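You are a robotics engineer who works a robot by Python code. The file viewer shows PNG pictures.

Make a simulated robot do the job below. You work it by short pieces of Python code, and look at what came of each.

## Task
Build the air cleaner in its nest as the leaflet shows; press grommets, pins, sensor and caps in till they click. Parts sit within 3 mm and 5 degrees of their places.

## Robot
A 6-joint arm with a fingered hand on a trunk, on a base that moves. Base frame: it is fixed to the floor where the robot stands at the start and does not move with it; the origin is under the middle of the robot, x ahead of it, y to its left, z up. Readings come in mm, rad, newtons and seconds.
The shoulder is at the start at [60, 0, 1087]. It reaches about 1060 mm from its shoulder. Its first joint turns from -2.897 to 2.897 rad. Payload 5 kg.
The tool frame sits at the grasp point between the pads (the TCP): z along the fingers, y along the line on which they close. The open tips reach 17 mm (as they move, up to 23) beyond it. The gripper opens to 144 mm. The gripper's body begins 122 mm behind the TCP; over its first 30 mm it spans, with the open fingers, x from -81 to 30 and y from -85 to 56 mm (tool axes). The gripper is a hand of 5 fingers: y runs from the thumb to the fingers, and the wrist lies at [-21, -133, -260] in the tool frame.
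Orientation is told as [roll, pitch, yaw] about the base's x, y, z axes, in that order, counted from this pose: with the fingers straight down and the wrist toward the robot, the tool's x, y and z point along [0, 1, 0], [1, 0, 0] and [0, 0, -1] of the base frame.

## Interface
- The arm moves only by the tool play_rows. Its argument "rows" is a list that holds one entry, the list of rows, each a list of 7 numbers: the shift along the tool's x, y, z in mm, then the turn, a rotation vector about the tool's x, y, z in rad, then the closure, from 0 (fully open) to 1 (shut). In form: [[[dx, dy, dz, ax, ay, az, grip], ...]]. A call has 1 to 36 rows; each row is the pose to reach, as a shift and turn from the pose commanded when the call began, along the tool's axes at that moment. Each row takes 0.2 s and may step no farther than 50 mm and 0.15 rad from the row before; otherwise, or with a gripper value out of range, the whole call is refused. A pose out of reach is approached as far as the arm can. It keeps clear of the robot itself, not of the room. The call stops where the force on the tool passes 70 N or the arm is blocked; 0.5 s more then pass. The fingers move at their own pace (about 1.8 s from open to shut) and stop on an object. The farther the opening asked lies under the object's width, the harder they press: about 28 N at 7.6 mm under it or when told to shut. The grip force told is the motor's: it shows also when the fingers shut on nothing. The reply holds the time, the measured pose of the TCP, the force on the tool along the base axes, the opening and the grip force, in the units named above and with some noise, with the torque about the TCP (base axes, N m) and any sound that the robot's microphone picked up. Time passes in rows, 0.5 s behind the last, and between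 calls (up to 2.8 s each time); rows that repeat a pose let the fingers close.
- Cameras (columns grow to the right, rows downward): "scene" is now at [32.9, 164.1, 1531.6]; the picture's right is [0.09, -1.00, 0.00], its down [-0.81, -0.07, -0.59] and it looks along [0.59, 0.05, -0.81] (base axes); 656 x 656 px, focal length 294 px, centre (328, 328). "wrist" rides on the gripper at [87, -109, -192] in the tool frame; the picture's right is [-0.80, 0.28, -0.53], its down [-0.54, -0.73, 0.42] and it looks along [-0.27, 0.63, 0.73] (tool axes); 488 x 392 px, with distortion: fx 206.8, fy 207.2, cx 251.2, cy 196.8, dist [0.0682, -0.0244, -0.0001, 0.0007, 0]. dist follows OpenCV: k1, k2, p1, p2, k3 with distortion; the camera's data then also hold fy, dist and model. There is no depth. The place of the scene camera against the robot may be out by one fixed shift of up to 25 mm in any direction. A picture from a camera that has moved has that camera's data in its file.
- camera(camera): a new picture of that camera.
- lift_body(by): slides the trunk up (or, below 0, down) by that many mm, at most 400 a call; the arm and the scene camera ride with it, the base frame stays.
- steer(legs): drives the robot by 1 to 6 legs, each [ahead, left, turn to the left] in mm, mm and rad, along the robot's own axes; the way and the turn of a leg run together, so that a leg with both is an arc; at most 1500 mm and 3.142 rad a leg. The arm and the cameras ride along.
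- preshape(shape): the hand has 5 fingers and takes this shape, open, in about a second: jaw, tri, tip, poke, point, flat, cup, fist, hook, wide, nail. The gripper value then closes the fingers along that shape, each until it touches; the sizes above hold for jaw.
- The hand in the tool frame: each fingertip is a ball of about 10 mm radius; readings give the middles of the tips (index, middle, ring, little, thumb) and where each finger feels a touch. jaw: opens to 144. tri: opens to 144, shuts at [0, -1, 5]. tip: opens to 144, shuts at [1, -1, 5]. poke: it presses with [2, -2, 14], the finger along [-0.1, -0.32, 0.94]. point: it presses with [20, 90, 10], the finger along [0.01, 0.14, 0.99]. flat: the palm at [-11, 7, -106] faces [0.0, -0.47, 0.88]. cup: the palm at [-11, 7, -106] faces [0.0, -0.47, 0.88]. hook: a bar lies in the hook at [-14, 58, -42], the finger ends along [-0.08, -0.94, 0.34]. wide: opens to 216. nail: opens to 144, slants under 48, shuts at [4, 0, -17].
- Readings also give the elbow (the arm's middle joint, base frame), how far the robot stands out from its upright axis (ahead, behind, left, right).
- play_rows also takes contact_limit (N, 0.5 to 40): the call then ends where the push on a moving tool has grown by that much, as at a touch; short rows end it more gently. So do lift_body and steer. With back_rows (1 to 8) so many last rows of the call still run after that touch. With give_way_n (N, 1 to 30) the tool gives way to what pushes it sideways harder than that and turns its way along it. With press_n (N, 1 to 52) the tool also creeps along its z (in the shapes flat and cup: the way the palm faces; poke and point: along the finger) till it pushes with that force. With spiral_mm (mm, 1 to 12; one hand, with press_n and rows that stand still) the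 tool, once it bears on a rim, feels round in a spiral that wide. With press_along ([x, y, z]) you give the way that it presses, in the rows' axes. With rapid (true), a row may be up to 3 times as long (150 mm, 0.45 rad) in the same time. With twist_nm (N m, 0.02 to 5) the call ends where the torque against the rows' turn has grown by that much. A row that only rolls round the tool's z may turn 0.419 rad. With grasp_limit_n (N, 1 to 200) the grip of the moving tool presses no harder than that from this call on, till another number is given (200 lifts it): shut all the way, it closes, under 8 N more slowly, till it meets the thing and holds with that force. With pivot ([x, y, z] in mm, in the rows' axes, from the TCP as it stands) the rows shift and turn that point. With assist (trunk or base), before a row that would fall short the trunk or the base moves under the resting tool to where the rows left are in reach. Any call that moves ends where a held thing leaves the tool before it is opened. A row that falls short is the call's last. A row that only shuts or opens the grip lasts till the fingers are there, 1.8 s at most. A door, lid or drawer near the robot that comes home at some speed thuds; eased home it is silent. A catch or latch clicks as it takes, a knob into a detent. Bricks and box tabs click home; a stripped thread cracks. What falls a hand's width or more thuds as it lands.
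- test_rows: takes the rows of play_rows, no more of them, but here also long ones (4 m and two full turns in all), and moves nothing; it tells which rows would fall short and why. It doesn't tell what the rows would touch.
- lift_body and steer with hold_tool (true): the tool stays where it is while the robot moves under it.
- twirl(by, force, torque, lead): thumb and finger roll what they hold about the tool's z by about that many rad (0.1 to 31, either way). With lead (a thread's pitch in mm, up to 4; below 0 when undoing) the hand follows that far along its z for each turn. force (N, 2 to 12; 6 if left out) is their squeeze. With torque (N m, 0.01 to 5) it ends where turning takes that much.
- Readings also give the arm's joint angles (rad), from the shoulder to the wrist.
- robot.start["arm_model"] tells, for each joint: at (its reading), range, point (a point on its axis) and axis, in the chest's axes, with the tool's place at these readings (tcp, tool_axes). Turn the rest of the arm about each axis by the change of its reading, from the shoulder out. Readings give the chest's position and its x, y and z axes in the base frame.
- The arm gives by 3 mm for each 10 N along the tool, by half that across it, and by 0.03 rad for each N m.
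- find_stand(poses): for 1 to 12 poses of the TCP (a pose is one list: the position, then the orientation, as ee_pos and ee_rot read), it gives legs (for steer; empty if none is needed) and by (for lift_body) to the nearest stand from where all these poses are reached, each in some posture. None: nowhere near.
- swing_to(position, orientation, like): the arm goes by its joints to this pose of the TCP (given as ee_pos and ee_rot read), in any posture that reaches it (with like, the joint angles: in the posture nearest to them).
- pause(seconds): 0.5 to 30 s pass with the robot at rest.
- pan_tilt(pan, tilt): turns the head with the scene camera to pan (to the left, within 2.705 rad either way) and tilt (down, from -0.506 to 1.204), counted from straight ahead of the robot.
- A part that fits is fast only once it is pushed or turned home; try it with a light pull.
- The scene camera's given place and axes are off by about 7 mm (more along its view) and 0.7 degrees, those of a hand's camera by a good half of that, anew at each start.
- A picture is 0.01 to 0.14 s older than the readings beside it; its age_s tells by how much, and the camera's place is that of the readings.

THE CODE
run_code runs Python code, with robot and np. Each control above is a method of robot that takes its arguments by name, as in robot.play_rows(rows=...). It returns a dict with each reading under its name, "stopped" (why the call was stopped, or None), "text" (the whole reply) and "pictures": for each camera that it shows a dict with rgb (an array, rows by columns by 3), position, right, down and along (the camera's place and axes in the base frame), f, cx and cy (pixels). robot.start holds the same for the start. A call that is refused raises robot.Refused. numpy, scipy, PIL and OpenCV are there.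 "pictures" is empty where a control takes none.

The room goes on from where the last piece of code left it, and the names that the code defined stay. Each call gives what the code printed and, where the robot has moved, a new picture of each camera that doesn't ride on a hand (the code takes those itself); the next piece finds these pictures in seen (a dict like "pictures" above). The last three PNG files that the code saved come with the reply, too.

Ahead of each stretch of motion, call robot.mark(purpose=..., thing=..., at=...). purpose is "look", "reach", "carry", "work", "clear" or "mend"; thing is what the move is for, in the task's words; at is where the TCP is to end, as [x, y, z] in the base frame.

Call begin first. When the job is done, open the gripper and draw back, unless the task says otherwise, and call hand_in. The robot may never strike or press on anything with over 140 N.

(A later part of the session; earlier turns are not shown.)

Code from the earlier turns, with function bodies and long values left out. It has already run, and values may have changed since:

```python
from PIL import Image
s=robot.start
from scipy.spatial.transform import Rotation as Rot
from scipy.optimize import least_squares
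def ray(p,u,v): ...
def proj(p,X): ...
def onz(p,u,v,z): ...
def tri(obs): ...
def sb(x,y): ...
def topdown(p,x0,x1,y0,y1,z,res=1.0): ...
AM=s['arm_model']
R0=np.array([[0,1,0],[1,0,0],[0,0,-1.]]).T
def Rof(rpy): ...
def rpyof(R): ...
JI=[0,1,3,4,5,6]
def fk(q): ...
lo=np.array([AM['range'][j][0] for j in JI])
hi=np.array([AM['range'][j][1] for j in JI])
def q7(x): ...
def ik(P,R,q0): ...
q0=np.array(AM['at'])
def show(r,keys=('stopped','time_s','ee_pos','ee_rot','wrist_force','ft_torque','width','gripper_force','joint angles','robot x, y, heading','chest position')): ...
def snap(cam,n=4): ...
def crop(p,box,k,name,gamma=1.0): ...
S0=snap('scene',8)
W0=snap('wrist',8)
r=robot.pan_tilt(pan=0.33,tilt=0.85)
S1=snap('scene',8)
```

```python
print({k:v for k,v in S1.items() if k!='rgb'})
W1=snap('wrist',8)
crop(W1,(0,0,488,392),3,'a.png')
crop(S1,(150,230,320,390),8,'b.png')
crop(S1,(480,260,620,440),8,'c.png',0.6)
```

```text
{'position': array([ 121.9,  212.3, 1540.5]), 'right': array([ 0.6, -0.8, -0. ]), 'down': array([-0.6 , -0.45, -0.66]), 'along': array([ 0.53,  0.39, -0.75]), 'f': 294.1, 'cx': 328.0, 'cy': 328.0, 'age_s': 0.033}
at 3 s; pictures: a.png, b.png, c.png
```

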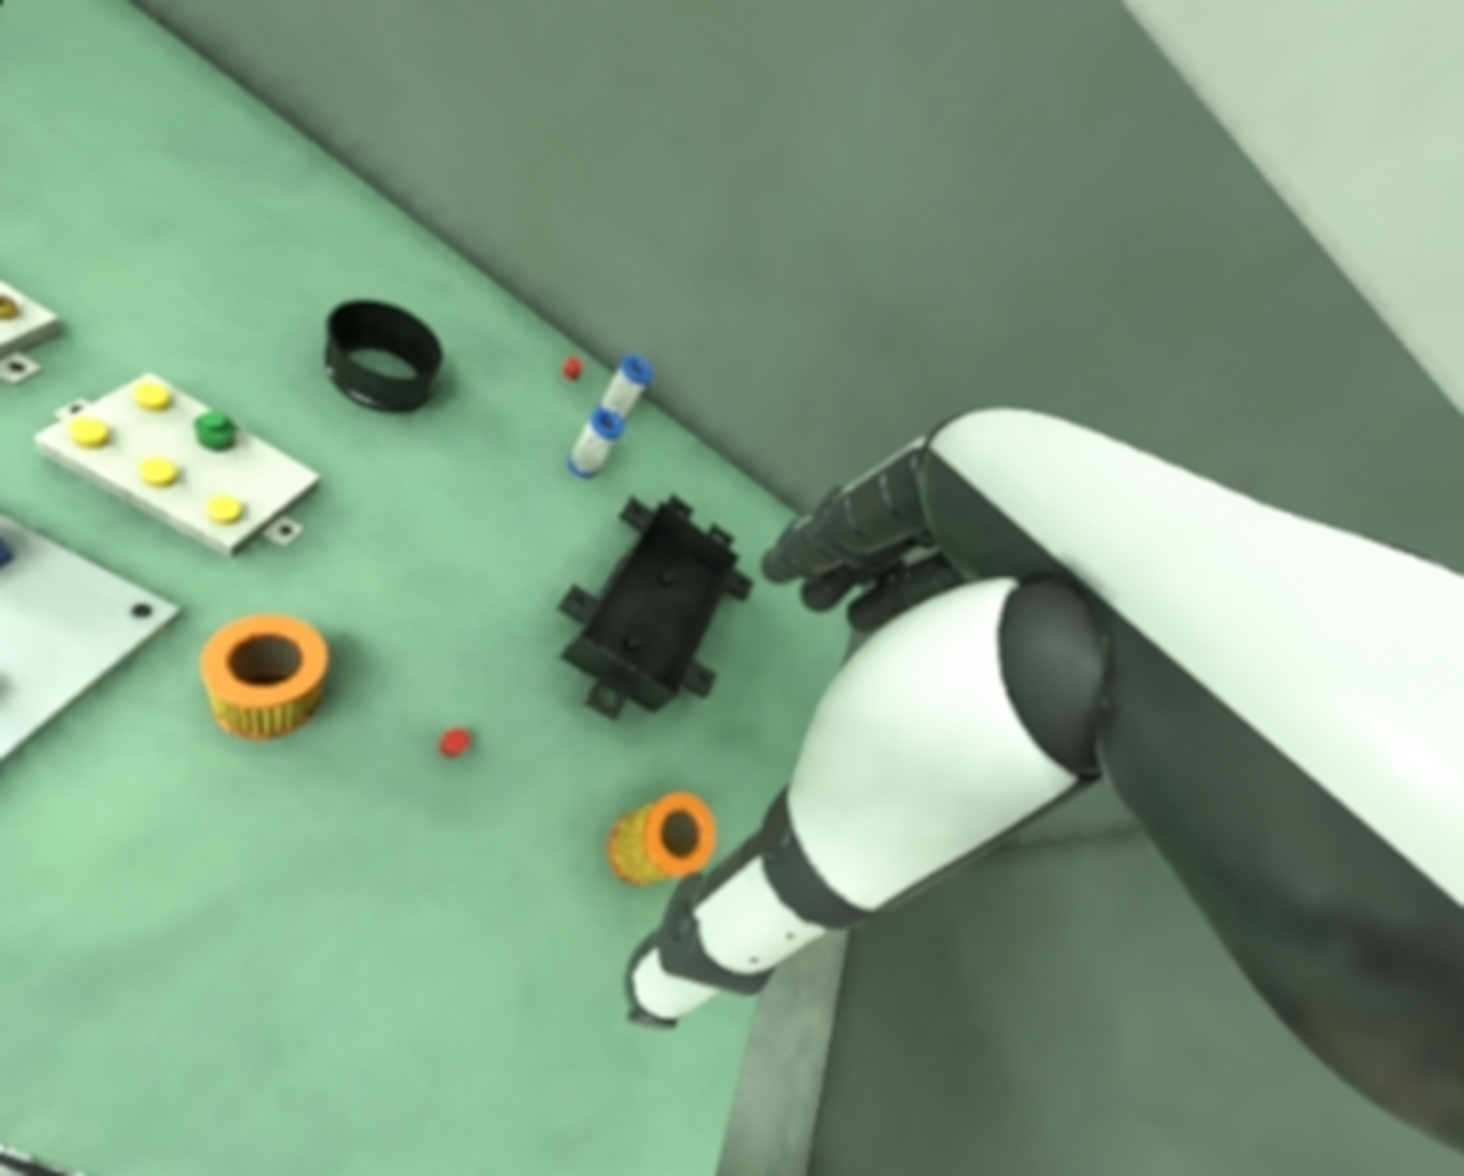

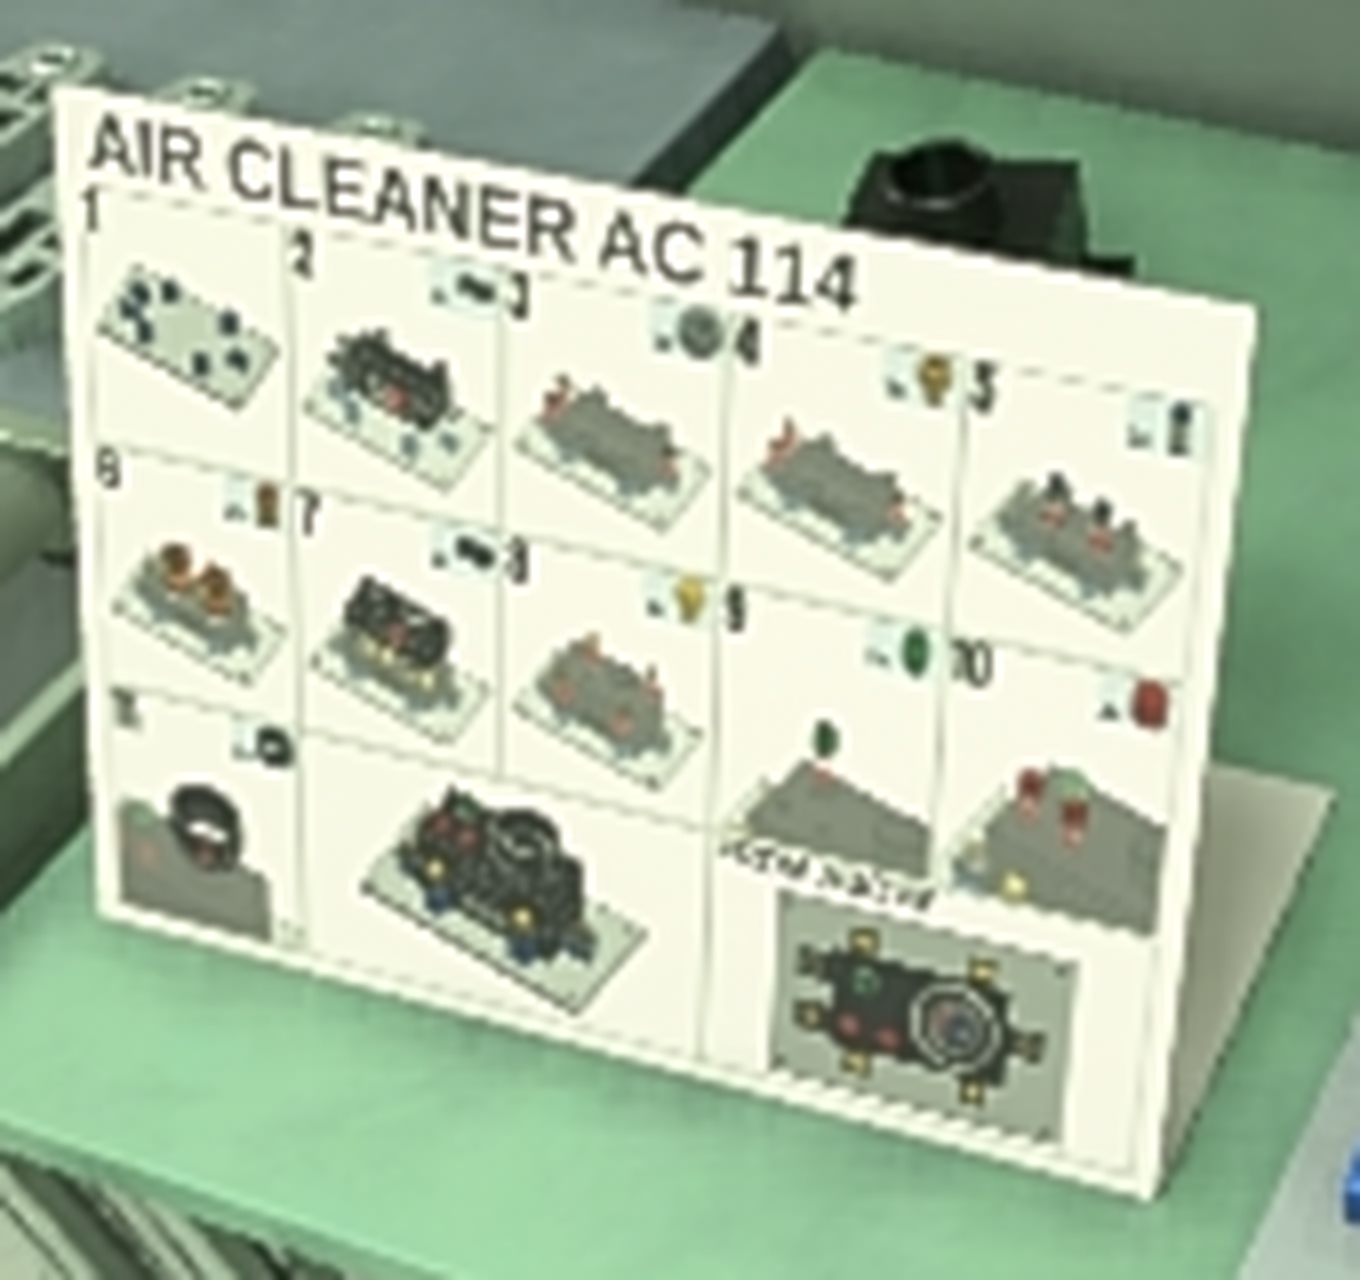

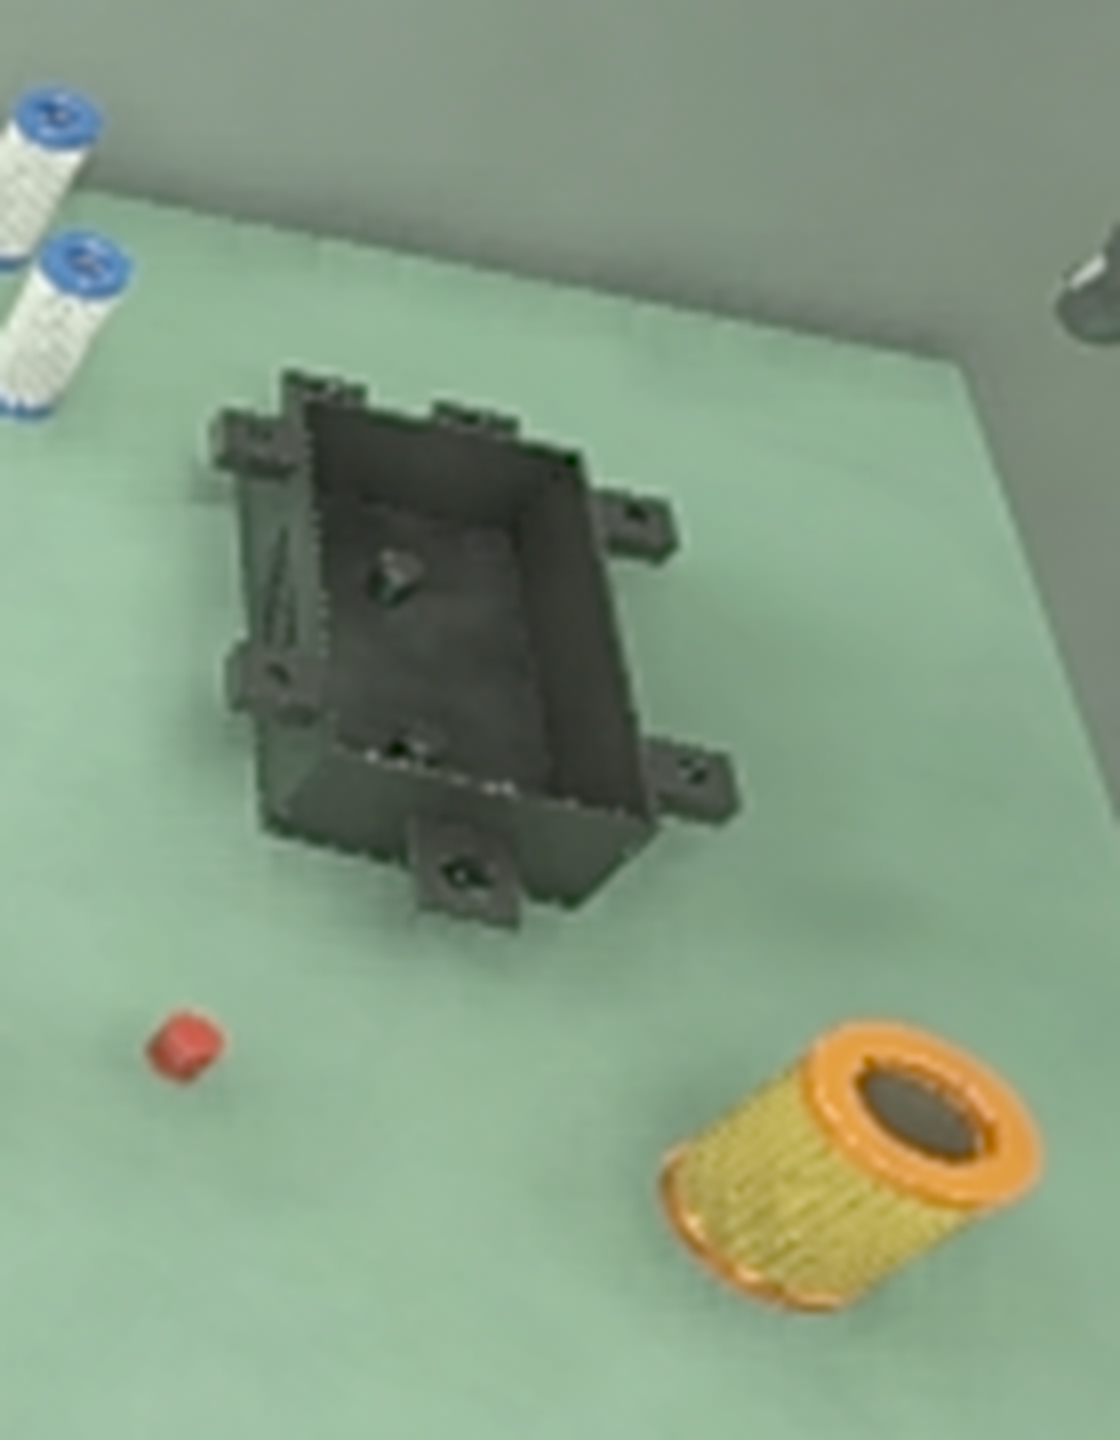

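```python
np.set_printoptions(precision=4,suppress=True,linewidth=160)
for i in range(5):
    r=robot.camera(camera='wrist');p=r['pictures']['wrist'];print(p['position'],p['right'],p['along'],p['age_s'])
print(r['text'],r['taken'])
for i in range(3):
    r=robot.camera(camera='scene');p=r['pictures']['scene'];print(p['position'],p['right'],p['along'],p['age_s'])
np.set_printoptions(precision=2,suppress=True,linewidth=160)
crop(S1,(290,270,480,450),7,'a.png')
crop(S0,(200,220,390,380),7,'b.png')
```

```text
[ 534.5   37.3 1367.6] [ 0.5118 -0.6725  0.5346] [ 0.6785 -0.0653 -0.7316] 0.043
[ 534.5   37.3 1367.6] [ 0.5118 -0.6725  0.5346] [ 0.6785 -0.0653 -0.7316] 0.043
[ 534.5   37.3 1367.6] [ 0.5118 -0.6725  0.5346] [ 0.6785 -0.0653 -0.7316] 0.043
[ 534.5   37.3 1367.6] [ 0.5118 -0.6725  0.5346] [ 0.6785 -0.0653 -0.7316] 0.043
[ 534.5   37.3 1367.6] [ 0.5118 -0.6725  0.5346] [ 0.6785 -0.0653 -0.7316] 0.043
taken 
[ 121.9  212.3 1540.5] [ 0.5952 -0.8036 -0.0001] [ 0.5304  0.3929 -0.7512] 0.033
[ 121.9  212.3 1540.5] [ 0.5952 -0.8036 -0.0001] [ 0.5304  0.3929 -0.7512] 0.033
[ 121.9  212.3 1540.5] [ 0.5952 -0.8036 -0.0001] [ 0.5304  0.3929 -0.7512] 0.033
at 3 s; pictures: a.png, b.png
```

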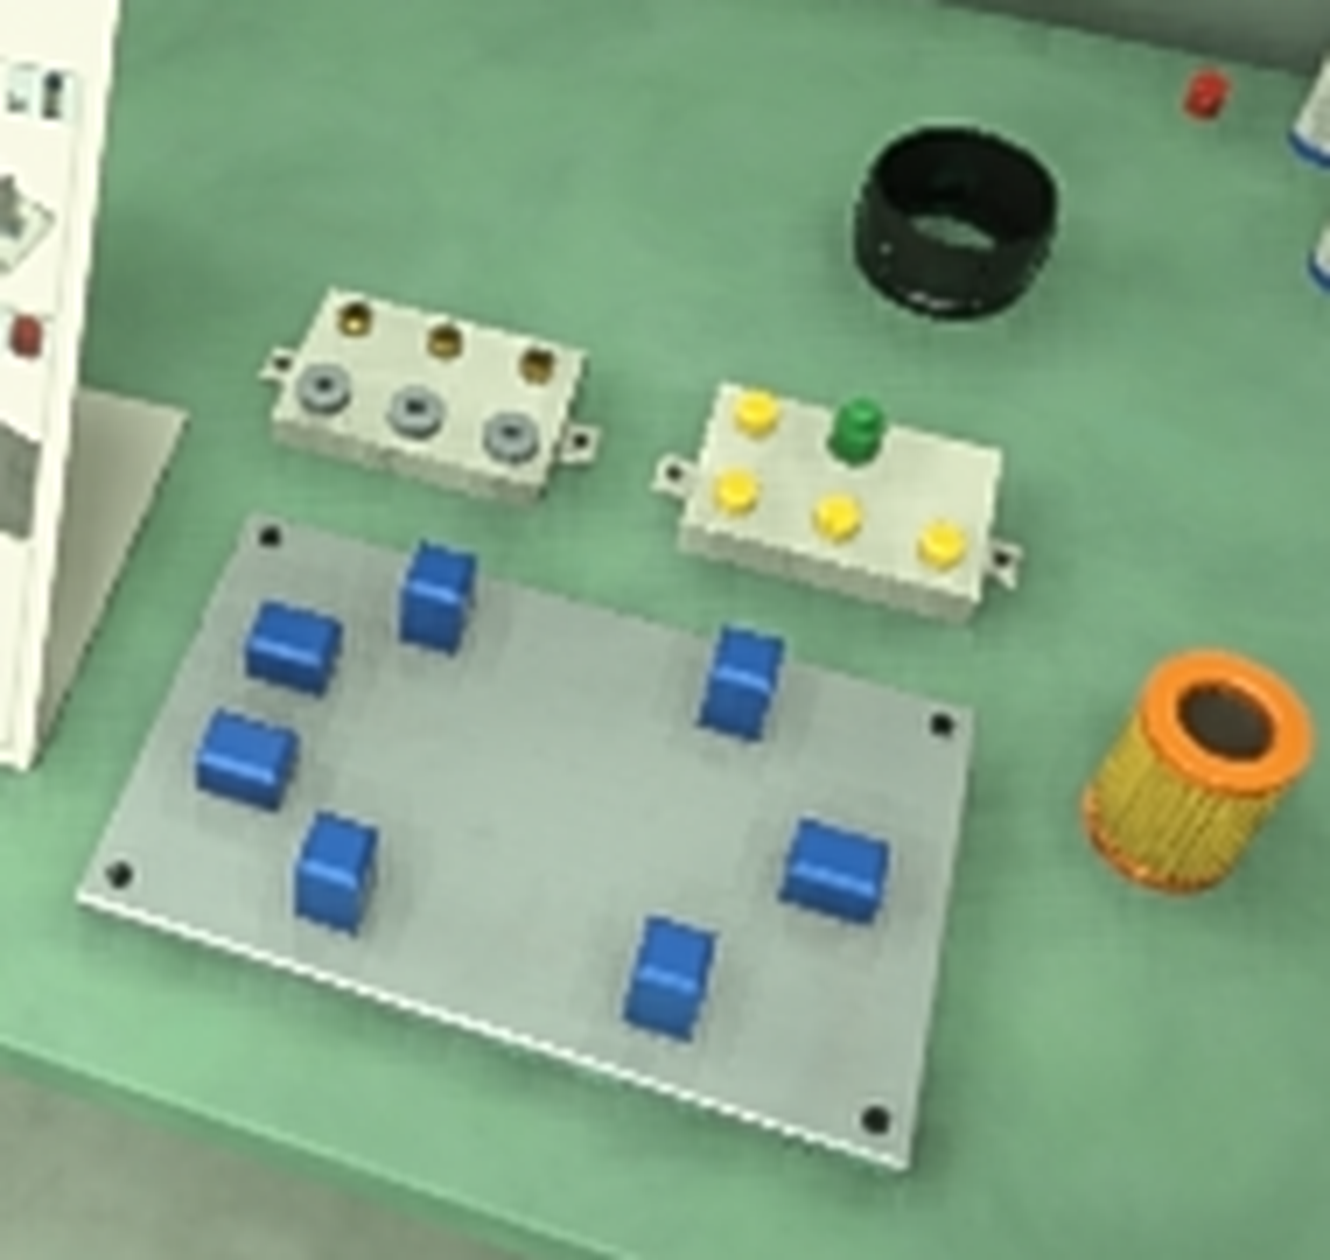

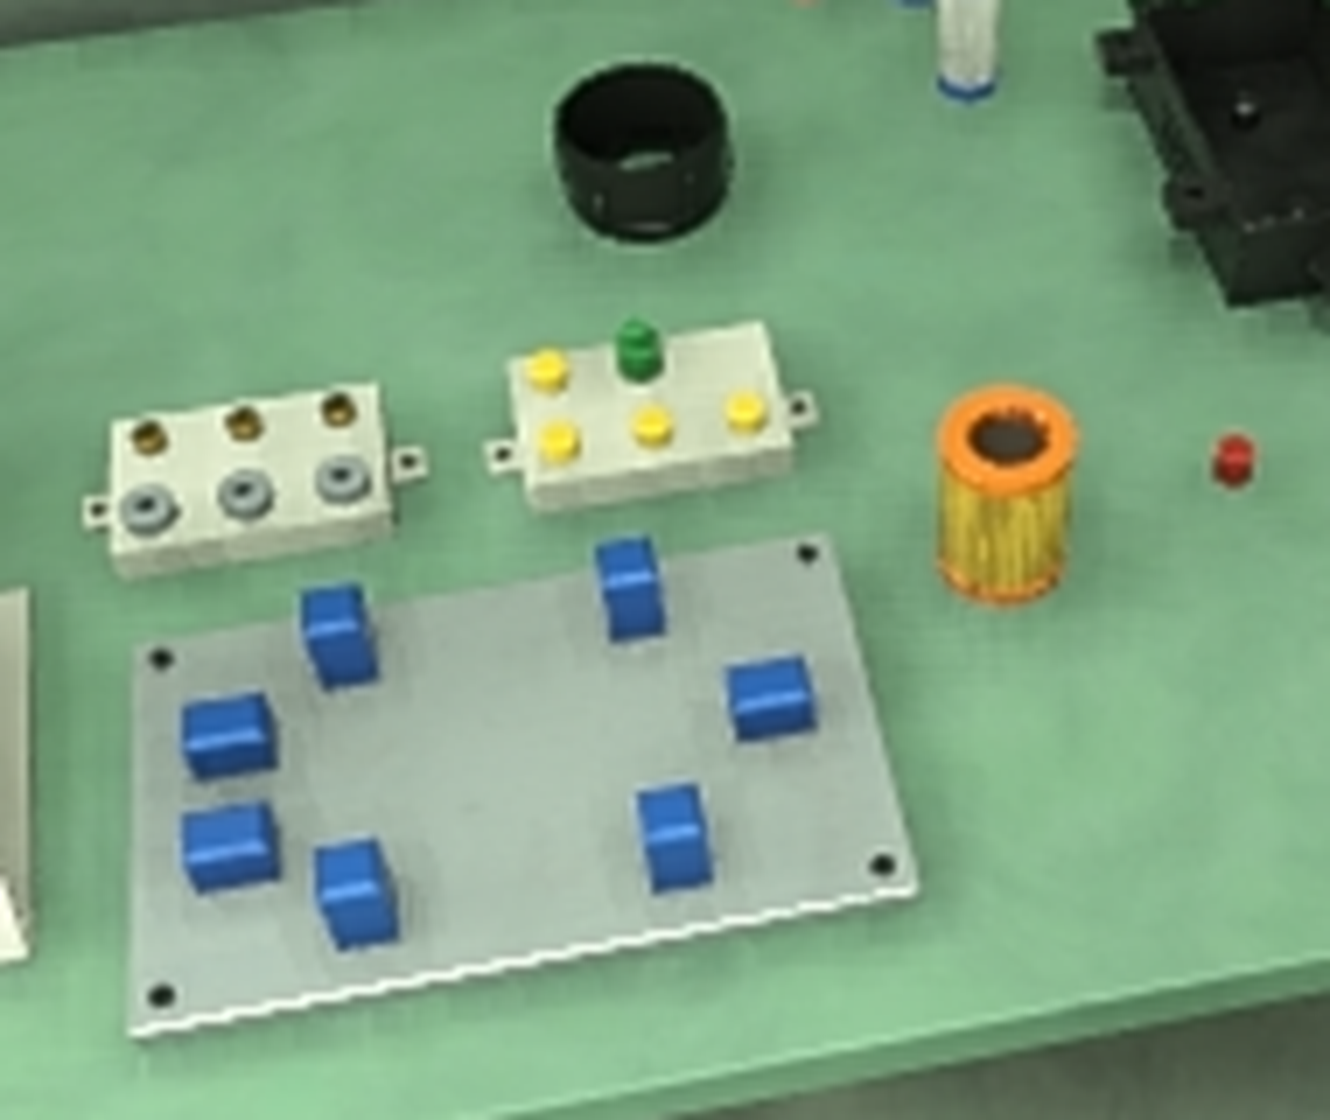

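```python
import time
from PIL import ImageDraw
def orth(M):
    U,_,Vt=np.linalg.svd(M);return U@Vt
def camR(p): return orth(np.stack([p['right'],p['down'],p['along']],1))
MT0=np.array([87,-109,-192.])
MR0=orth(Rof([0,0,0.307]).T@camR(W1)+Rof([0,-0.0005,0]).T@camR(W0))
VIEWS={}
def addview(name,p,kind,ee=None,rot=None):
    p=dict(p);p['kind']=kind;p['pos0']=np.array(p['position']);p['R0']=camR(p);p['obs']={};p['name']=name
    if kind=='w':
        p['ee']=np.array(ee,float);p['Rt']=orth(Rof(rot)+p['R0']@MR0.T)
    VIEWS[name]=p;return p
def setpose(p,pos,R):
    p['position']=pos;p['right'],p['down'],p['along']=R.T
S0=addview('S0',S0,'s');S1=addview('S1',S1,'s')
W0=addview('W0',W0,'w',s['ee_pos'],s['ee_rot']);W1=addview('W1',W1,'w',[665.4,-13.4,1174.7],[0,0.001,0.3075])
def blob(p,u,v,r,mode='dark',it=3):
    a=p['rgb'].astype(float);H,W=a.shape[:2]
    for i in range(it):
        R=int(r+3);x0,y0=int(round(u)),int(round(v))
        if x0-R<0 or y0-R<0 or x0+R>=W or y0+R>=H:
            R=min(x0,y0,W-1-x0,H-1-y0)
            if R<r: return None
        w=a[y0-R:y0+R+1,x0-R:x0+R+1];Y,X=np.mgrid[y0-R:y0+R+1,x0-R:x0+R+1]
        d=np.hypot(X-u,Y-v);m=np.clip(r+.5-d,0,1)
        if mode=='dark': g=-w.mean(2)
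        elif mode=='yellow': g=(w[...,0]+w[...,1])/2-w[...,2]
        elif mode=='red': g=w[...,0]-w[...,1]
        elif mode=='blue': g=w[...,2]-w[...,0]
        elif mode=='brass': g=-w[...,2]
        ring=(d>r-.7)&(d<r+1);bg=np.median(g[ring]);pk=g[d<r*.7+.5].max()
        if pk-bg<15: return None
        t=np.clip((g-bg)/(pk-bg),0,1);t=np.clip((t-(.35 if mode=='dark' else .2))/(.65 if mode=='dark' else .4),0,1)*m
        u,v=(t*X).sum()/t.sum(),(t*Y).sum()/t.sum()
    return np.array([u,v])
MODE={'N':('dark',7),'H':('dark',5.5),'P':('yellow',13),'C':('red',14),'B':('brass',12),'O':('dark',20),'I':('blue',16)}
def man(p,d,tf):
    for n,xy in d.items():
        u,v=tf(*xy);mode,rad=MODE[n[0]]
        dist=np.dot(onz(p,u,v,885)-p['position'],p['along'])
        b=blob(p,u,v,max(2.2,rad*p['f']/dist),mode)
        if b is not None and np.hypot(b[0]-u,b[1]-v)<2.5: p['obs'][n]=b
        else: print('fail',p['name'],n,b,u,v)
tfc=lambda x0,y0,k:(lambda x,y:(x0+x/k-.5,y0+y/k-.5))
man(S1,dict(NFL=(270,537),NFR=(941,724),NNL=(120,875),NNR=(876,1119),H1L=(282,363),H1R=(580,441),H2L=(674,473),H2R=(1003,559),P1=(736,493),P2=(837,517),P3=(942,546),P4=(756,414),B1=(354,319),B2=(445,341),B3=(537,365),C2=(1206,95),O1=(1226,720)),tfc(290,270,7))
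man(S1,dict(C1=(186,1046),O2=(922,1110),I1=(85,262),I2=(58,116)),tfc(480,260,8))
man(S0,dict(NFL=(161,658),NFR=(807,553),NNL=(162,995),NNR=(882,864),H1L=(97,510),H1R=(408,461),H2L=(503,455),H2R=(797,407),P1=(559,442),P2=(652,426),P3=(746,411),P4=(547,370),B1=(149,438),B2=(244,424),B3=(339,410),C1=(1234,461),O1=(1008,437)),tfc(200,220,7))
man(S0,dict(C2=(575,183),O2=(1162,411),I1=(692,172),I2=(652,105)),tfc(200,180,5))
man(W1,dict(NFR=(142,610),H1R=(17,367),H2R=(285,530),P1=(89,432),P2=(158,472),P3=(224,509),P4=(153,395),C2=(572,368),C1=(455,742),O1=(265,659),O2=(680,833),I1=(607,422),I2=(636,371)),tfc(0,0,3))
man(W0,dict(H2R=(67,192),P3=(19,173),C2=(238,85),C1=(233,310),O1=(86,241),O2=(386,335),I1=(271,108),I2=(283,74)),tfc(0,0,2))
LM={};CAL=np.zeros(12)
def wpose(p,cal,d=np.zeros(6)):
    Rt=Rot.from_rotvec(d[3:]).as_matrix()@p['Rt']
    return p['ee']+d[:3]+Rt@(MT0+cal[:3]),Rt@MR0@Rot.from_rotvec(cal[3:6]).as_matrix()
def spose(p,cal,d=np.zeros(6)):
    return p['pos0']+p['R0']@cal[6:9]+d[:3],Rot.from_rotvec(d[3:]).as_matrix()@p['R0']@Rot.from_rotvec(cal[9:12]).as_matrix()
EXTRA=[]
def BA(verbose=True):
    global CAL
    vs=[v for v in VIEWS.values() if len(v['obs'])]
    cnt={}
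    for v in vs:
        for n in v['obs']: cnt.setdefault(n,[]).append(v)
    ns=[n for n in cnt if len(cnt[n])>=2]
    for n in ns:
        if n not in LM: LM[n]=tri([(v,*v['obs'][n]) for v in cnt[n]])[0]
    x0=np.r_[CAL,np.concatenate([v.get('d',np.zeros(6)) for v in vs]),np.concatenate([LM[n] for n in ns])]
    ix={n:i for i,n in enumerate(ns)};nv=len(vs)
    def f(x,det=False):
        cal=x[:12];D=x[12:12+6*nv].reshape(-1,6);X=x[12+6*nv:].reshape(-1,3)
        out=[cal/np.r_[4,4,4,.007,.007,.007,14,14,14,.012,.012,.012]];info={}
        for v,d in zip(vs,D):
            setpose(v,*(wpose if v['kind']=='w' else spose)(v,cal,d))
            out.append(d/(np.r_[.25,.25,.25,.0009,.0009,.0009] if v['kind']=='w' else np.r_[3,3,3,.004,.004,.004]))
            k=[n for n in v['obs'] if n in ix]
            if not k: continue
            e=proj(v,X[[ix[n] for n in k]])-np.array([v['obs'][n] for n in k])
            sg=np.array([.2 if n[0] in 'NH' else (.3 if n[0] in 'PBC' else .6) for n in k])[:,None]
            out.append((e/sg).ravel());info[v['name']]=dict(zip(k,e))
        for grp in ('N','H','P','B'):
            z=np.array([X[ix[n],2] for n in ns if n[0]==grp])
            if len(z)>1: out.append((z-z.mean())/.1)
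        for fn in EXTRA: out.append(fn(cal,{n:X[ix[n]] for n in ns}))
        return info if det else np.concatenate(out)
    o=least_squares(f,x0,loss='soft_l1',f_scale=2,x_scale='jac',max_nfev=40)
    info=f(o.x,True);CAL=o.x[:12]
    for v,d in zip(vs,o.x[12:12+6*nv].reshape(-1,6)): v['d']=d
    for n,X in zip(ns,o.x[12+6*nv:].reshape(-1,3)): LM[n]=X
    sd=np.sqrt(np.diag(np.linalg.inv(o.jac.T@o.jac)))
    print('cal w',CAL[:3],CAL[3:6]*1000,'sd',sd[:3],sd[3:6]*1000,'\n s',CAL[6:9],CAL[9:]*1000)
    if verbose:
        for vn,e in info.items():
            print(vn,len(e),'rms %.2f'%np.sqrt(np.mean(np.square(list(e.values())))),{n:np.round(x,1).tolist() for n,x in e.items() if np.abs(x).max()>.7},VIEWS[vn]['d'][:3],VIEWS[vn]['d'][3:]*1000)
        for n,sdd in zip(ns,sd[12+6*nv:].reshape(-1,3)): print(n,LM[n],sdd)
BA()
```

```text
cal w [1.09 2.   0.23] [2.15 3.19 3.47] sd [3.78 3.56 3.86] [5.28 4.69 3.98] 
 s [-0.57  3.29 -3.3 ] [-5.7  -4.53  9.01]
S0 21 rms 0.07 {} [-1.37 -0.17  0.26] [ 1.13  0.76 -0.26]
S1 21 rms 0.07 {} [ 0.89  0.75 -0.12] [-0.15 -0.15 -0.23]
W0 8 rms 0.12 {} [ 0.03 -0.01  0.02] [ 0.04 -0.1  -0.19]
W1 13 rms 0.10 {} [-0.03  0.01 -0.02] [-0.05  0.03  0.14]
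NFL [531.73 521.34 865.05] [3.94 3.51 6.13]
NFR [609.77 260.25 865.05] [4.54 3.3  6.13]
NNL [375.34 474.12 865.05] [3.09 3.   6.13]
NNR [453.37 213.23 865.05] [3.56 3.05 6.13]
H1L [619.76 579.55 856.55] [4.57 4.1  6.48]
H1R [658.42 447.63 856.55] [4.85 3.64 6.48]
H2L [666.15 405.74 856.55] [4.96 3.58 6.48]
H2R [705.4  274.66 856.55] [5.34 3.61 6.48]
P1 [656.3  374.91 876.96] [4.8  3.48 6.26]
P2 [668.42 335.1  876.96] [4.91 3.48 6.26]
P3 [680.17 294.91 876.96] [5.05 3.52 6.26]
P4 [699.4  387.87 876.96] [5.14 3.67 6.26]
B1 [646.53 558.18 875.3 ] [7.84 5.76 9.6 ]
B2 [658.02 518.12 875.3 ] [7.99 5.35 9.6 ]
B3 [669.69 477.98 875.3 ] [8.15 4.98 9.6 ]
C1 [682.35  75.97 862.37] [5.33 4.07 6.01]
O1 [620.69 176.53 928.68] [4.63 3.55 5.76]
C2 [1034.26  308.44  861.44] [8.87 5.13 7.6 ]
O2 [726.95 -84.79 926.66] [6.08 5.01 6.06]
I1 [955.5  213.1  923.55] [8.18 4.8  6.95]
I2 [1040.95  249.05  922.28] [9.37 5.22 7.37]
at 3 s; pictures: none, as the robot has not moved
```

```python
def enh(p,box,k,name,lo=0,hi=130,g=0.8,pts=None,lines=None):
    a=np.clip((p['rgb'].astype(float)-lo)/(hi-lo),0,1)**g
    im=Image.fromarray((a*255).astype(np.uint8)).crop(box);im=im.resize((int(im.width*k),int(im.height*k)),Image.BICUBIC)
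    d=ImageDraw.Draw(im)
    T=lambda X:(proj(p,X)+.5-np.array(box[:2]))*k
    if pts is not None:
        for x,y in T(pts): d.line([x-5,y,x+5,y],fill='red');d.line([x,y-5,x,y+5],fill='red')
    if lines is not None:
        for L in lines: d.line([tuple(x) for x in T(L)],fill=(255,0,0))
    if name: im.save(name)
    return im
enh(W1,(175,155,265,245),12,'a.png')
enh(S1,(495,295,585,385),12,'b.png')
enh(S0,(345,200,425,280),12,'c.png')
```

```text
at 3 s; pictures: a.png, b.png, c.png
```

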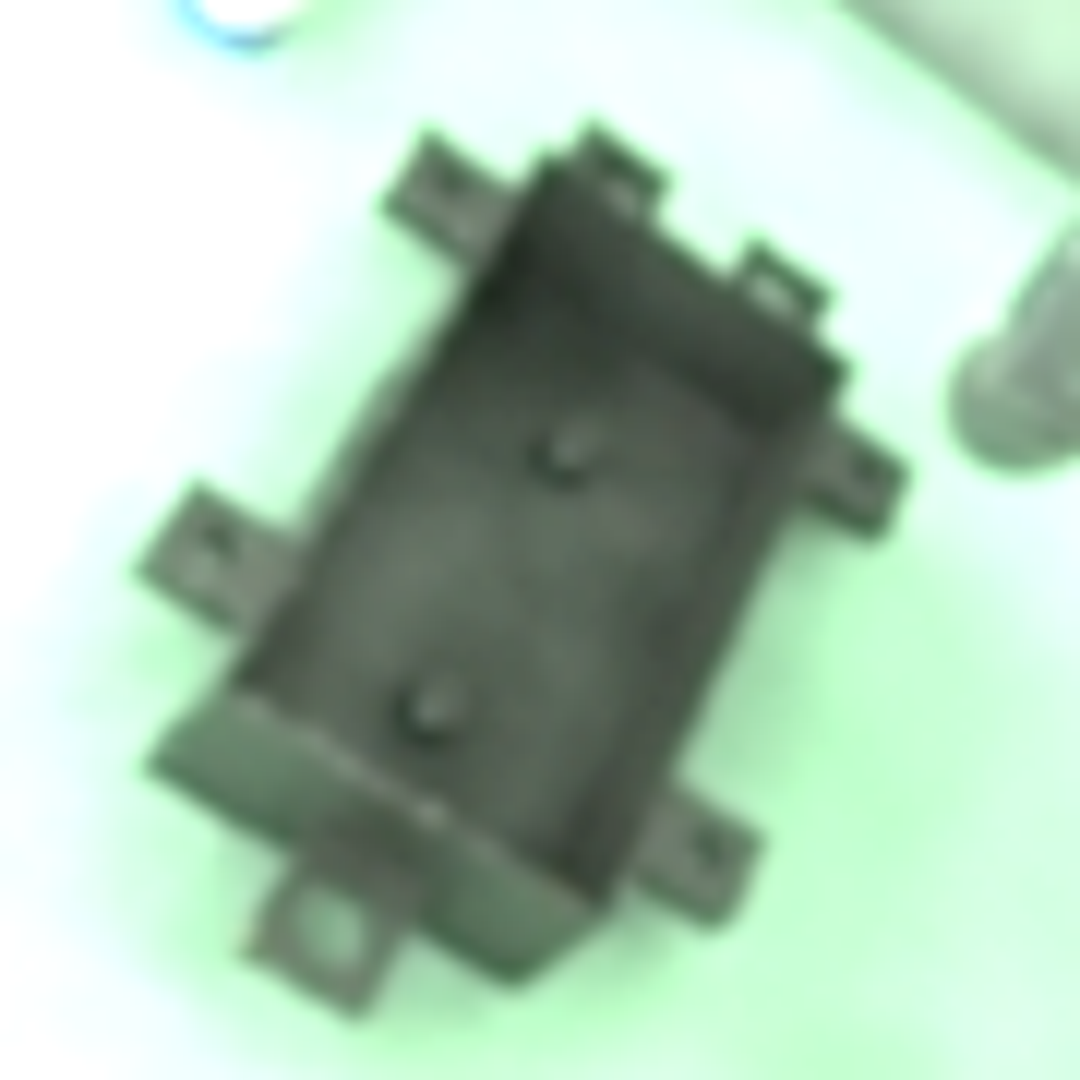

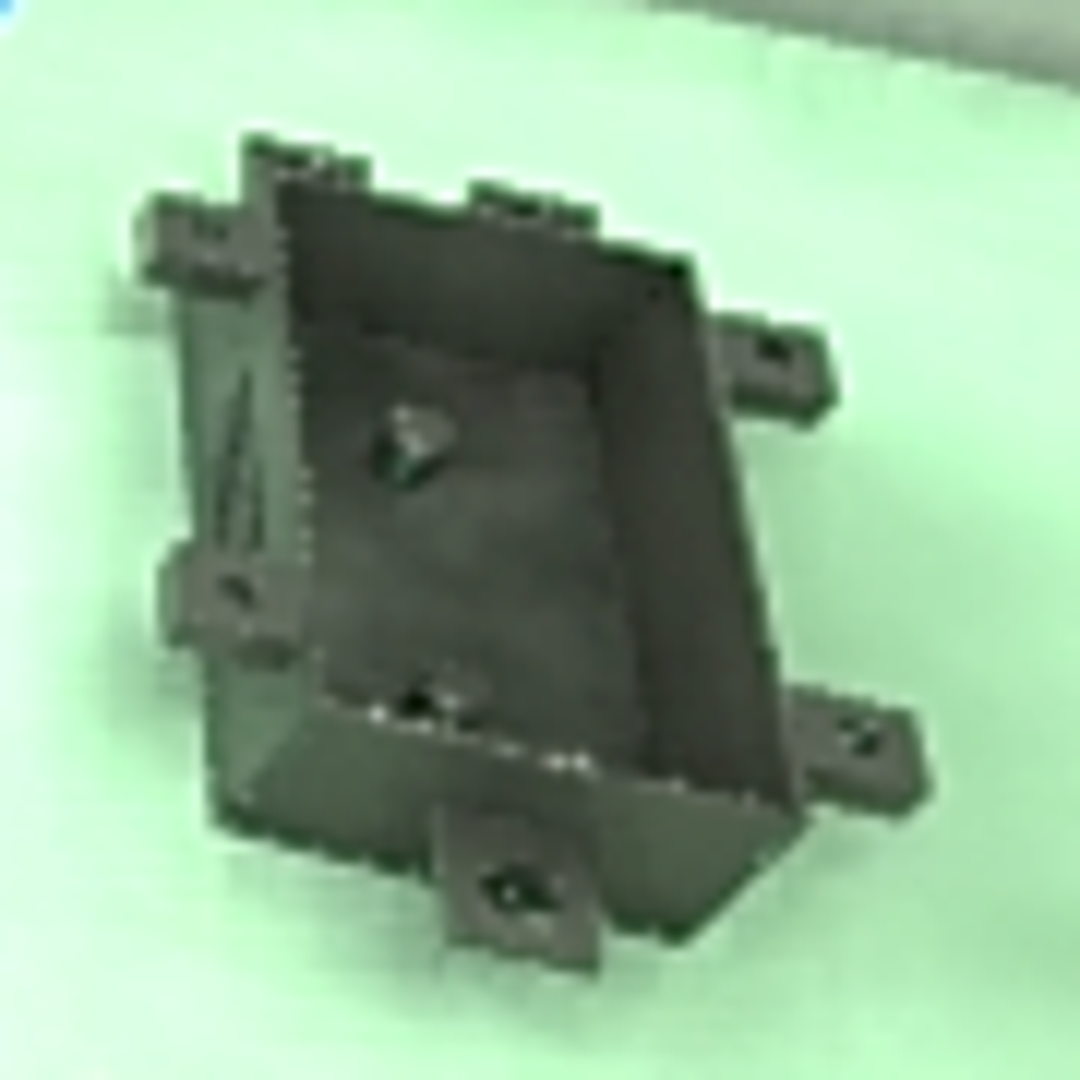

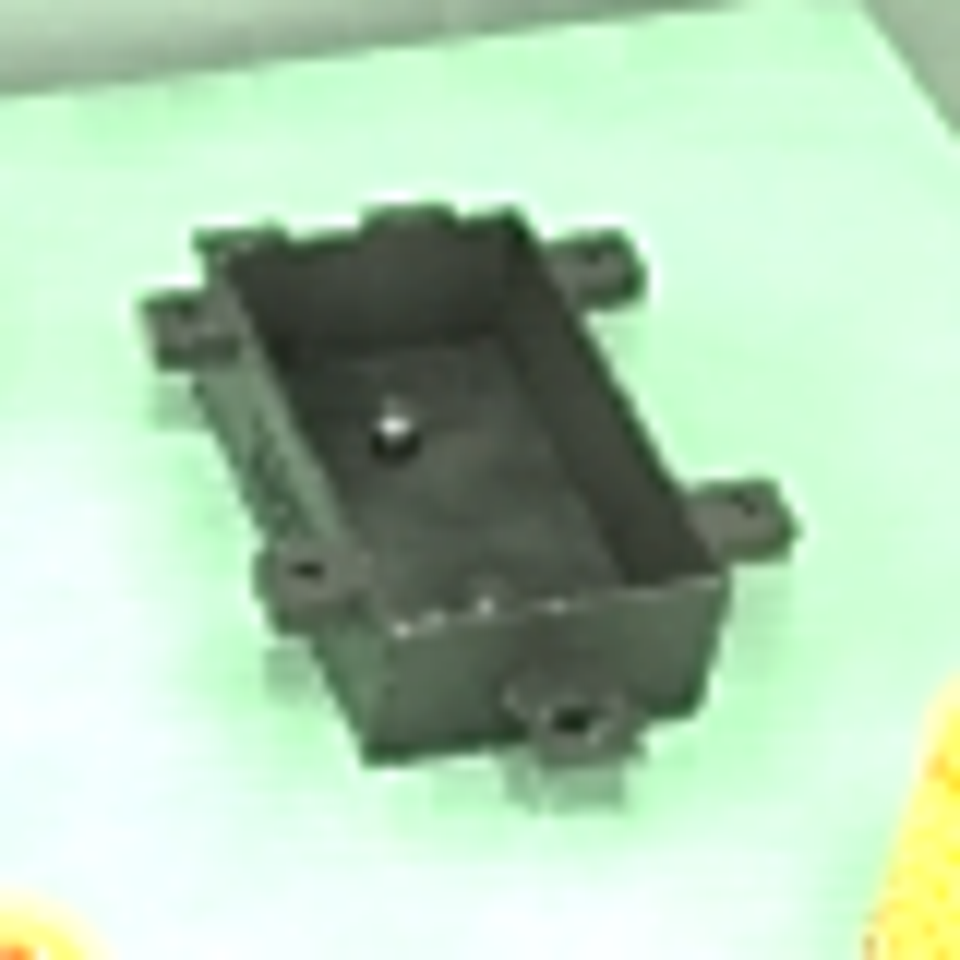

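```python
a=tfc(175,155,12);b=tfc(495,295,12);c=tfc(345,200,12)
HP={}
for n,w,s1,s0 in [('pinFL',(450,183),(212,230),(192,310)),('pinFR',(865,468),(773,348),(596,257)),('pinNL',(220,540),(237,588),(310,570)),('pinNR',(708,851),(862,740),(742,508)),('grN',(332,935),(518,890),(572,720)),('rimFR',(848,368),(692,262),(520,210)),('rimNR',(607,912),(808,820),(728,578)),('rimNL',(228,690),(312,700),(385,630)),('rimFL',(545,155),(272,178),(215,258)),('botNL',(147,765),(215,825),(365,768)),('botNR',(517,990),(680,942),(697,712)),('sp1',(572,445),(420,428),(397,420)),('sp2',(435,700),(455,690),(487,598))]:
    X,e=tri([(W1,*a(*w)),(S1,*b(*s1)),(S0,*c(*s0))]);HP[n]=X;print(n,X,e)
C=np.mean([HP[k] for k in HP if k.startswith('pin')],0)
d=(HP['pinFL']+HP['pinFR']-HP['pinNL']-HP['pinNR']);ang=np.arctan2(d[1],d[0]);print(C,ang)
Rz=lambda t:Rot.from_euler('z',t).as_matrix()
for n in HP: print(n,Rz(-ang)@(HP[n]-C))
NC=np.mean([LM[k] for k in ('NFL','NFR','NNL','NNR')],0);d=LM['NFL']+LM['NNL']-LM['NFR']-LM['NNR'];TH=np.arctan2(d[1],d[0])-np.pi/2;print(NC,TH)
```

```text
pinFL [927.32 132.32 903.34] [0.1, 0.4, 0.3]
pinFR [966.69  13.19 900.74] [0.4, 1.0, 1.0]
pinNL [815.92  97.98 901.02] [0.3, 0.3, 0.6]
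pinNR [852.66 -22.97 899.83] [0.0, 0.6, 0.6]
grN [783.81  23.11 881.05] [1.9, 1.6, 1.3]
rimFR [983.1   35.15 903.9 ] [0.1, 0.5, 0.4]
rimNR [822.49 -16.58 899.89] [1.1, 1.0, 0.4]
rimNL [796.93  75.3  896.46] [2.1, 0.7, 1.5]
rimFL [958.89 125.22 899.97] [0.1, 0.7, 0.6]
botNL [795.02  75.77 849.87] [0.3, 0.6, 0.8]
botNR [820.76 -17.36 853.03] [0.7, 0.5, 0.5]
sp1 [928.07  68.4  868.82] [0.8, 1.7, 0.9]
sp2 [847.44  43.75 869.27] [0.4, 0.9, 0.6]
[890.65  55.13 901.23] 0.3030910383674674
pinFL [58.04 62.73  2.11]
pinFR [ 60.06 -62.73  -0.49]
pinNL [-58.53  63.2   -0.21]
pinNR [-59.57 -63.2   -1.4 ]
grN [-111.53    1.33  -20.18]
rimFR [ 82.28 -46.66   2.67]
rimNR [-86.46 -48.1   -1.34]
rimNL [-83.43  47.22  -4.77]
rimFL [86.05 46.53 -1.26]
botNL [-85.11  48.24 -51.36]
botNR [-88.33 -48.32 -48.2 ]
sp1 [ 39.67   1.5  -32.41]
sp2 [-44.64   2.03 -31.96]
[492.55 367.24 865.05] 0.2905470643601591
at 3 s; pictures: none, as the robot has not moved
```

```python
from scipy.spatial.transform import Slerp
LAST=dict(ee_pos=[665.4,-13.4,1174.7],ee_rot=[0,0.001,0.3075]);LAST['chest position']=[145.8,21.9,1087.0];LAST['robot x, y, heading']=[146.6,23.2,0.307];LAST['joint angles']=[0.628,-0.257,0,1.932,0.136,1.133,-1.098]
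GR=0.0
def upd(r,quiet=False):
    global LAST
    LAST=r
    if not quiet:
        print('t',r['time_s'],'pos',r['ee_pos'],'rot',r['ee_rot'],'F',r['wrist_force'],'T',r['ft_torque'],'w',r['width'],'gf',r['gripper_force'],'q',r['joint angles'],'chest z',r['chest position'][2],'STOP' if r['stopped'] else '',r['stopped'] or '')
        extra=[l for l in r['text'].split('\n') if l.split(':')[0] not in ('time_s','ee_pos','ee_rot','wrist_force','ft_torque','width','gripper_force','shape','fingertips','joint angles','elbow','trunk travel left (down, up)','robot x, y, heading','stands out','chest position','chest axes','head pan, tilt')]
        if extra: print('  >>',extra)
    return r
def cur(): return np.array(LAST['ee_pos'],float),Rof(LAST['ee_rot'])
def Y(yaw): return Rof([0,0,yaw])
def plan(wps,step=44,astep=0.135,blend=40,ramp=(.3,.6,.85),start=None,g0=None,endramp=None):
    """wps: list of (P,R or None,grip or None) -> list of (P,R,g)"""
    P0,Rs=start if start is not None else cur();g=GR if g0 is None else g0
    nodes=[np.r_[P0,0,0,0,g]];Rl=Rs;rv=np.zeros(3)
    for w in wps:
        P,R,gg=(list(w)+[None,None])[:3]
        if R is not None:
            n=Rot.from_matrix(Rs.T@R).as_rotvec();a=np.linalg.norm(n)
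            if a>1e-6 and np.linalg.norm(n*(1-2*np.pi/a)-rv)<np.linalg.norm(n-rv): n=n*(1-2*np.pi/a)
            rv=n
        if gg is not None: g=gg
        nodes.append(np.r_[P,rv,g])
    nodes=np.array(nodes);pts=[nodes[0]]
    for i in range(1,len(nodes)):
        if i<len(nodes)-1:
            la=np.linalg.norm(nodes[i,:3]-nodes[i-1,:3])+1e-6;lb=np.linalg.norm(nodes[i+1,:3]-nodes[i,:3])+1e-6
            bl=blend[i-1] if hasattr(blend,'__len__') else blend
            A=nodes[i]+(nodes[i-1]-nodes[i])*min(bl/la,.5);B=nodes[i]+(nodes[i+1]-nodes[i])*min(bl/lb,.5)
            pts+=list(np.linspace(pts[-1],A,30)[1:])
            pts+=[(1-t)**2*A+2*t*(1-t)*nodes[i]+t*t*B for t in np.linspace(0,1,20)[1:]]
        else: pts+=list(np.linspace(pts[-1],nodes[i],30)[1:])
    pts=np.array(pts);d=np.diff(pts,axis=0)
    ds=np.max([np.linalg.norm(d[:,:3],axis=1)/step,np.linalg.norm(d[:,3:6],axis=1)/astep,np.abs(d[:,6])/.12],0)+1e-9
    S=np.r_[0,np.cumsum(ds)];er=endramp if endramp is not None else ramp
    for n in range(1,200):
        v=np.array([min(ramp[i] if i<len(ramp) else 1,er[n-1-i] if n-1-i<len(er) else 1) for i in range(n)])
        if v.sum()>=S[-1]: break
    ss=np.cumsum(v)*S[-1]/v.sum()
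    out=np.stack([np.interp(ss,S,pts[:,k]) for k in range(7)],1)
    return [(o[:3],Rs@Rot.from_rotvec(o[3:6]).as_matrix(),float(np.clip(o[6],0,1))) for o in out]
def torows(pl,start=None):
    P0,Rs=start if start is not None else cur()
    return [[*map(float,Rs.T@(P-P0)),*map(float,Rot.from_matrix(Rs.T@R).as_rotvec()),g] for P,R,g in pl]
def chk(pl,chest=None,head=None,q=None,verbose=False):
    C=np.array(LAST['chest position'] if chest is None else chest);h=LAST['robot x, y, heading'][2] if head is None else head
    q=np.array(LAST['joint angles'] if q is None else q);Q=[];E=[]
    for P,R,g in pl:
        q,e=ik(Rz(-h)@(P-C),Rz(-h)@R,q);Q.append(q);E.append(e)
        if verbose: print(P,q,round(e,1))
    Q=np.array(Q)
    print('n',len(pl),'maxerr %.1f'%max(E),'q end',Q[-1],'min|q5| %.2f'%np.abs(Q[:,5]).min(),'max q3 %.2f'%Q[:,3].max(),'min q3 %.2f'%Q[:,3].min(),'maxstep %.2f'%(np.abs(np.diff(Q,axis=0)).max() if len(Q)>1 else 0))
    return Q[-1],max(E)
def go(wps,hold=0,quiet=False,pk={},**kw):
    global GR
    pl=plan(wps,**pk);rows=torows(pl);rows+= [rows[-1]]*hold
    assert len(rows)<=36,len(rows)
    r=robot.play_rows(rows=[rows],**kw);GR=pl[-1][2]
    upd(r,quiet)
    if not quiet: print('   err',np.array(r['ee_pos'])-pl[-1][0],Rot.from_matrix(Rof(r['ee_rot'])@pl[-1][1].T).as_rotvec()*1000)
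    return r
def mark(purpose,thing,at): robot.mark(purpose=purpose,thing=thing,at=[float(round(x,1)) for x in at])
HC=C.copy();HA=ang
yp=HA-np.pi/2
ch=[145.8,21.9,937]
st=(np.array([665.4,-13.4,1025]),Y(.3075))
pl=plan([(np.r_[HC[:2],990],Y(yp)),(np.r_[HC[:2],885],None)],start=st);q,_=chk(pl,ch)
pl=plan([(np.r_[HC[:2],1030],None),(np.r_[NC[:2],1030],Y(TH)),(np.r_[NC[:2],895],None)],start=(np.r_[HC[:2],885],Y(yp)));q,_=chk(pl,ch,q=q,verbose=True)
```

```text
n 16 maxerr 0.0 q end [ 0.09  0.61  0.    1.2  -1.13  1.58  1.18] min|q5| 0.92 max q3 1.93 min q3 1.05 maxstep 0.29
[890.65  55.13 897.98] [ 0.09  0.6   0.    1.18 -1.14  1.61  1.15] 0.0
[890.65  55.13 923.95] [ 0.09  0.6   0.    1.13 -1.16  1.67  1.09] 0.0
[890.65  55.13 960.74] [ 0.09  0.59  0.    1.04 -1.19  1.77  0.99] 0.0
[ 889.46   56.06 1003.91] [ 0.09  0.6   0.    0.92 -1.25  1.88  0.87] 0.0
[ 865.15   75.12 1029.59] [ 0.06  0.49  0.    1.03 -1.22  1.84  0.84] 0.0
[ 831.22  101.72 1030.  ] [ 0.01  0.34  0.    1.24 -1.15  1.7   0.87] 0.0
[ 797.29  128.32 1030.  ] [-0.04  0.22  0.    1.41 -1.1   1.59  0.87] 0.0
[ 763.37  154.92 1030.  ] [-0.1   0.11  0.    1.54 -1.06  1.51  0.86] 0.0
[ 729.44  181.51 1030.  ] [-0.16  0.01  0.    1.66 -1.02  1.44  0.83] 0.0
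[ 695.52  208.11 1030.  ] [-0.22 -0.08  0.    1.75 -0.99  1.39  0.79] 0.0
[ 661.59  234.71 1030.  ] [-0.29 -0.16  0.    1.83 -0.96  1.34  0.75] 0.0
[ 627.67  261.3  1030.  ] [-0.37 -0.22  0.    1.89 -0.93  1.31  0.71] 0.0
[ 593.74  287.9  1030.  ] [-0.45 -0.28  0.    1.94 -0.9   1.28  0.66] 0.0
[ 559.82  314.5  1030.  ] [-0.53 -0.33  0.    1.98 -0.87  1.26  0.62] 0.0
[ 525.89  341.1  1030.  ] [-0.62 -0.36  0.    2.01 -0.84  1.24  0.57] 0.0
[ 496.5   364.15 1013.24] [-0.69 -0.38  0.    2.06 -0.82  1.18  0.57] 0.0
[492.55 367.24 970.74] [-0.7  -0.37  0.    2.16 -0.81  1.07  0.67] 0.0
[492.55 367.24 933.95] [-0.7  -0.35  0.    2.24 -0.83  0.97  0.76] 0.0
[492.55 367.24 907.98] [-0.7  -0.33  0.    2.28 -0.84  0.9   0.84] 0.0
[492.55 367.24 895.  ] [-0.7  -0.32  0.    2.31 -0.85  0.86  0.88] 0.0
n 20 maxerr 0.0 q end [-0.7  -0.32  0.    2.31 -0.85  0.86  0.88] min|q5| 0.86 max q3 2.31 min q3 0.92 maxstep 0.21
at 3 s; pictures: none, as the robot has not moved
```

```python
def auto(p,names=None,tol=3.0,skip=()):
    for n,X in LM.items():
        if n in skip or n in GONE or (names is not None and n not in names) or n[0] not in MODE: continue
        dist=np.dot(X-p['position'],p['along'])
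        if dist<50: continue
        u,v=proj(p,X)[0];H,W=p['rgb'].shape[:2]
        if not(3<u<W-4 and 3<v<H-4): continue
        mode,rad=MODE[n[0]]
        sc=np.linalg.norm(X-p['position'])/dist
        b=blob(p,u,v,max(2.2,rad*p['f']/dist*sc**.5),mode,5)
        if b is not None and np.hypot(b[0]-u,b[1]-v)<tol: p['obs'][n]=b
    return list(p['obs'])
GONE=set()
def wview(name,n=3,tol=3.0,skip=(),find=True):
    p=addview(name,snap('wrist',n),'w',LAST['ee_pos'],LAST['ee_rot']);setpose(p,*wpose(p,CAL));p['tips']=np.array(LAST['fingertips'])
    if find: print(name,auto(p,tol=tol,skip=skip))
    return p
def sview(name,n=3,tol=3.0,skip=()):
    p=addview(name,snap('scene',n),'s');setpose(p,*spose(p,CAL));print(name,auto(p,tol=tol,skip=skip));return p
def drawobs(p,name,k=3,box=None,gamma=1.0):
    H,W=p['rgb'].shape[:2];box=box or (0,0,W,H)
    im=crop(p,box,k,name,gamma);d=ImageDraw.Draw(im)
    for n,(u,v) in p['obs'].items():
        x,y=(u+.5-box[0])*k,(v+.5-box[1])*k;d.line([x-4,y,x+4,y],fill='magenta');d.line([x,y-4,x,y+4],fill='magenta');d.text((x+6,y+4),n,fill='magenta')
    im.save(name)
mark('reach','housing',[665,-13,1025])
upd(robot.lift_body(by=-150))
upd(robot.preshape(shape='tri'));print(LAST['fingertips'])
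S2=sview('S2');W2=wview('W2')
drawobs(S2,'a.png',4,(300,230,656,480));drawobs(W2,'b.png')
```

```text
t 5.2 pos [667.1, -11.6, 1024.8] rot [0.0, 0.0, 0.307] F [0.5, 0.7, -0.6] T [0.05, 0.01, 0.01] w 143.8 gf 0.1 q [0.627, -0.255, 0.0, 1.937, 0.14, 1.126, -1.098] chest z 938.7  
t 6.1 pos [666.9, -11.6, 1024.8] rot [0.0, 0.0, 0.307] F [0.0, -1.1, -0.3] T [-0.03, 0.02, 0.0] w 142.0 gf 0.0 q [0.627, -0.255, 0.0, 1.937, 0.14, 1.124, -1.096] chest z 938.7  
[[11.9, 81.7, 4.3], [-13.1, 81.8, 6.0], [-36.0, -11.4, -72.0], [-51.9, -12.8, -79.5], [-0.5, -83.1, 3.2]]
S2 ['NFL', 'NFR', 'NNL', 'NNR', 'H1L', 'H1R', 'H2L', 'H2R', 'P1', 'P2', 'P3', 'P4', 'B1', 'B2', 'B3', 'C1', 'O1', 'C2', 'I1', 'I2']
W2 ['NFR', 'H2R', 'P2', 'P3', 'P4', 'C1', 'O1', 'C2', 'I1', 'I2']
at 6 s; pictures: scene, a.png, b.png
```

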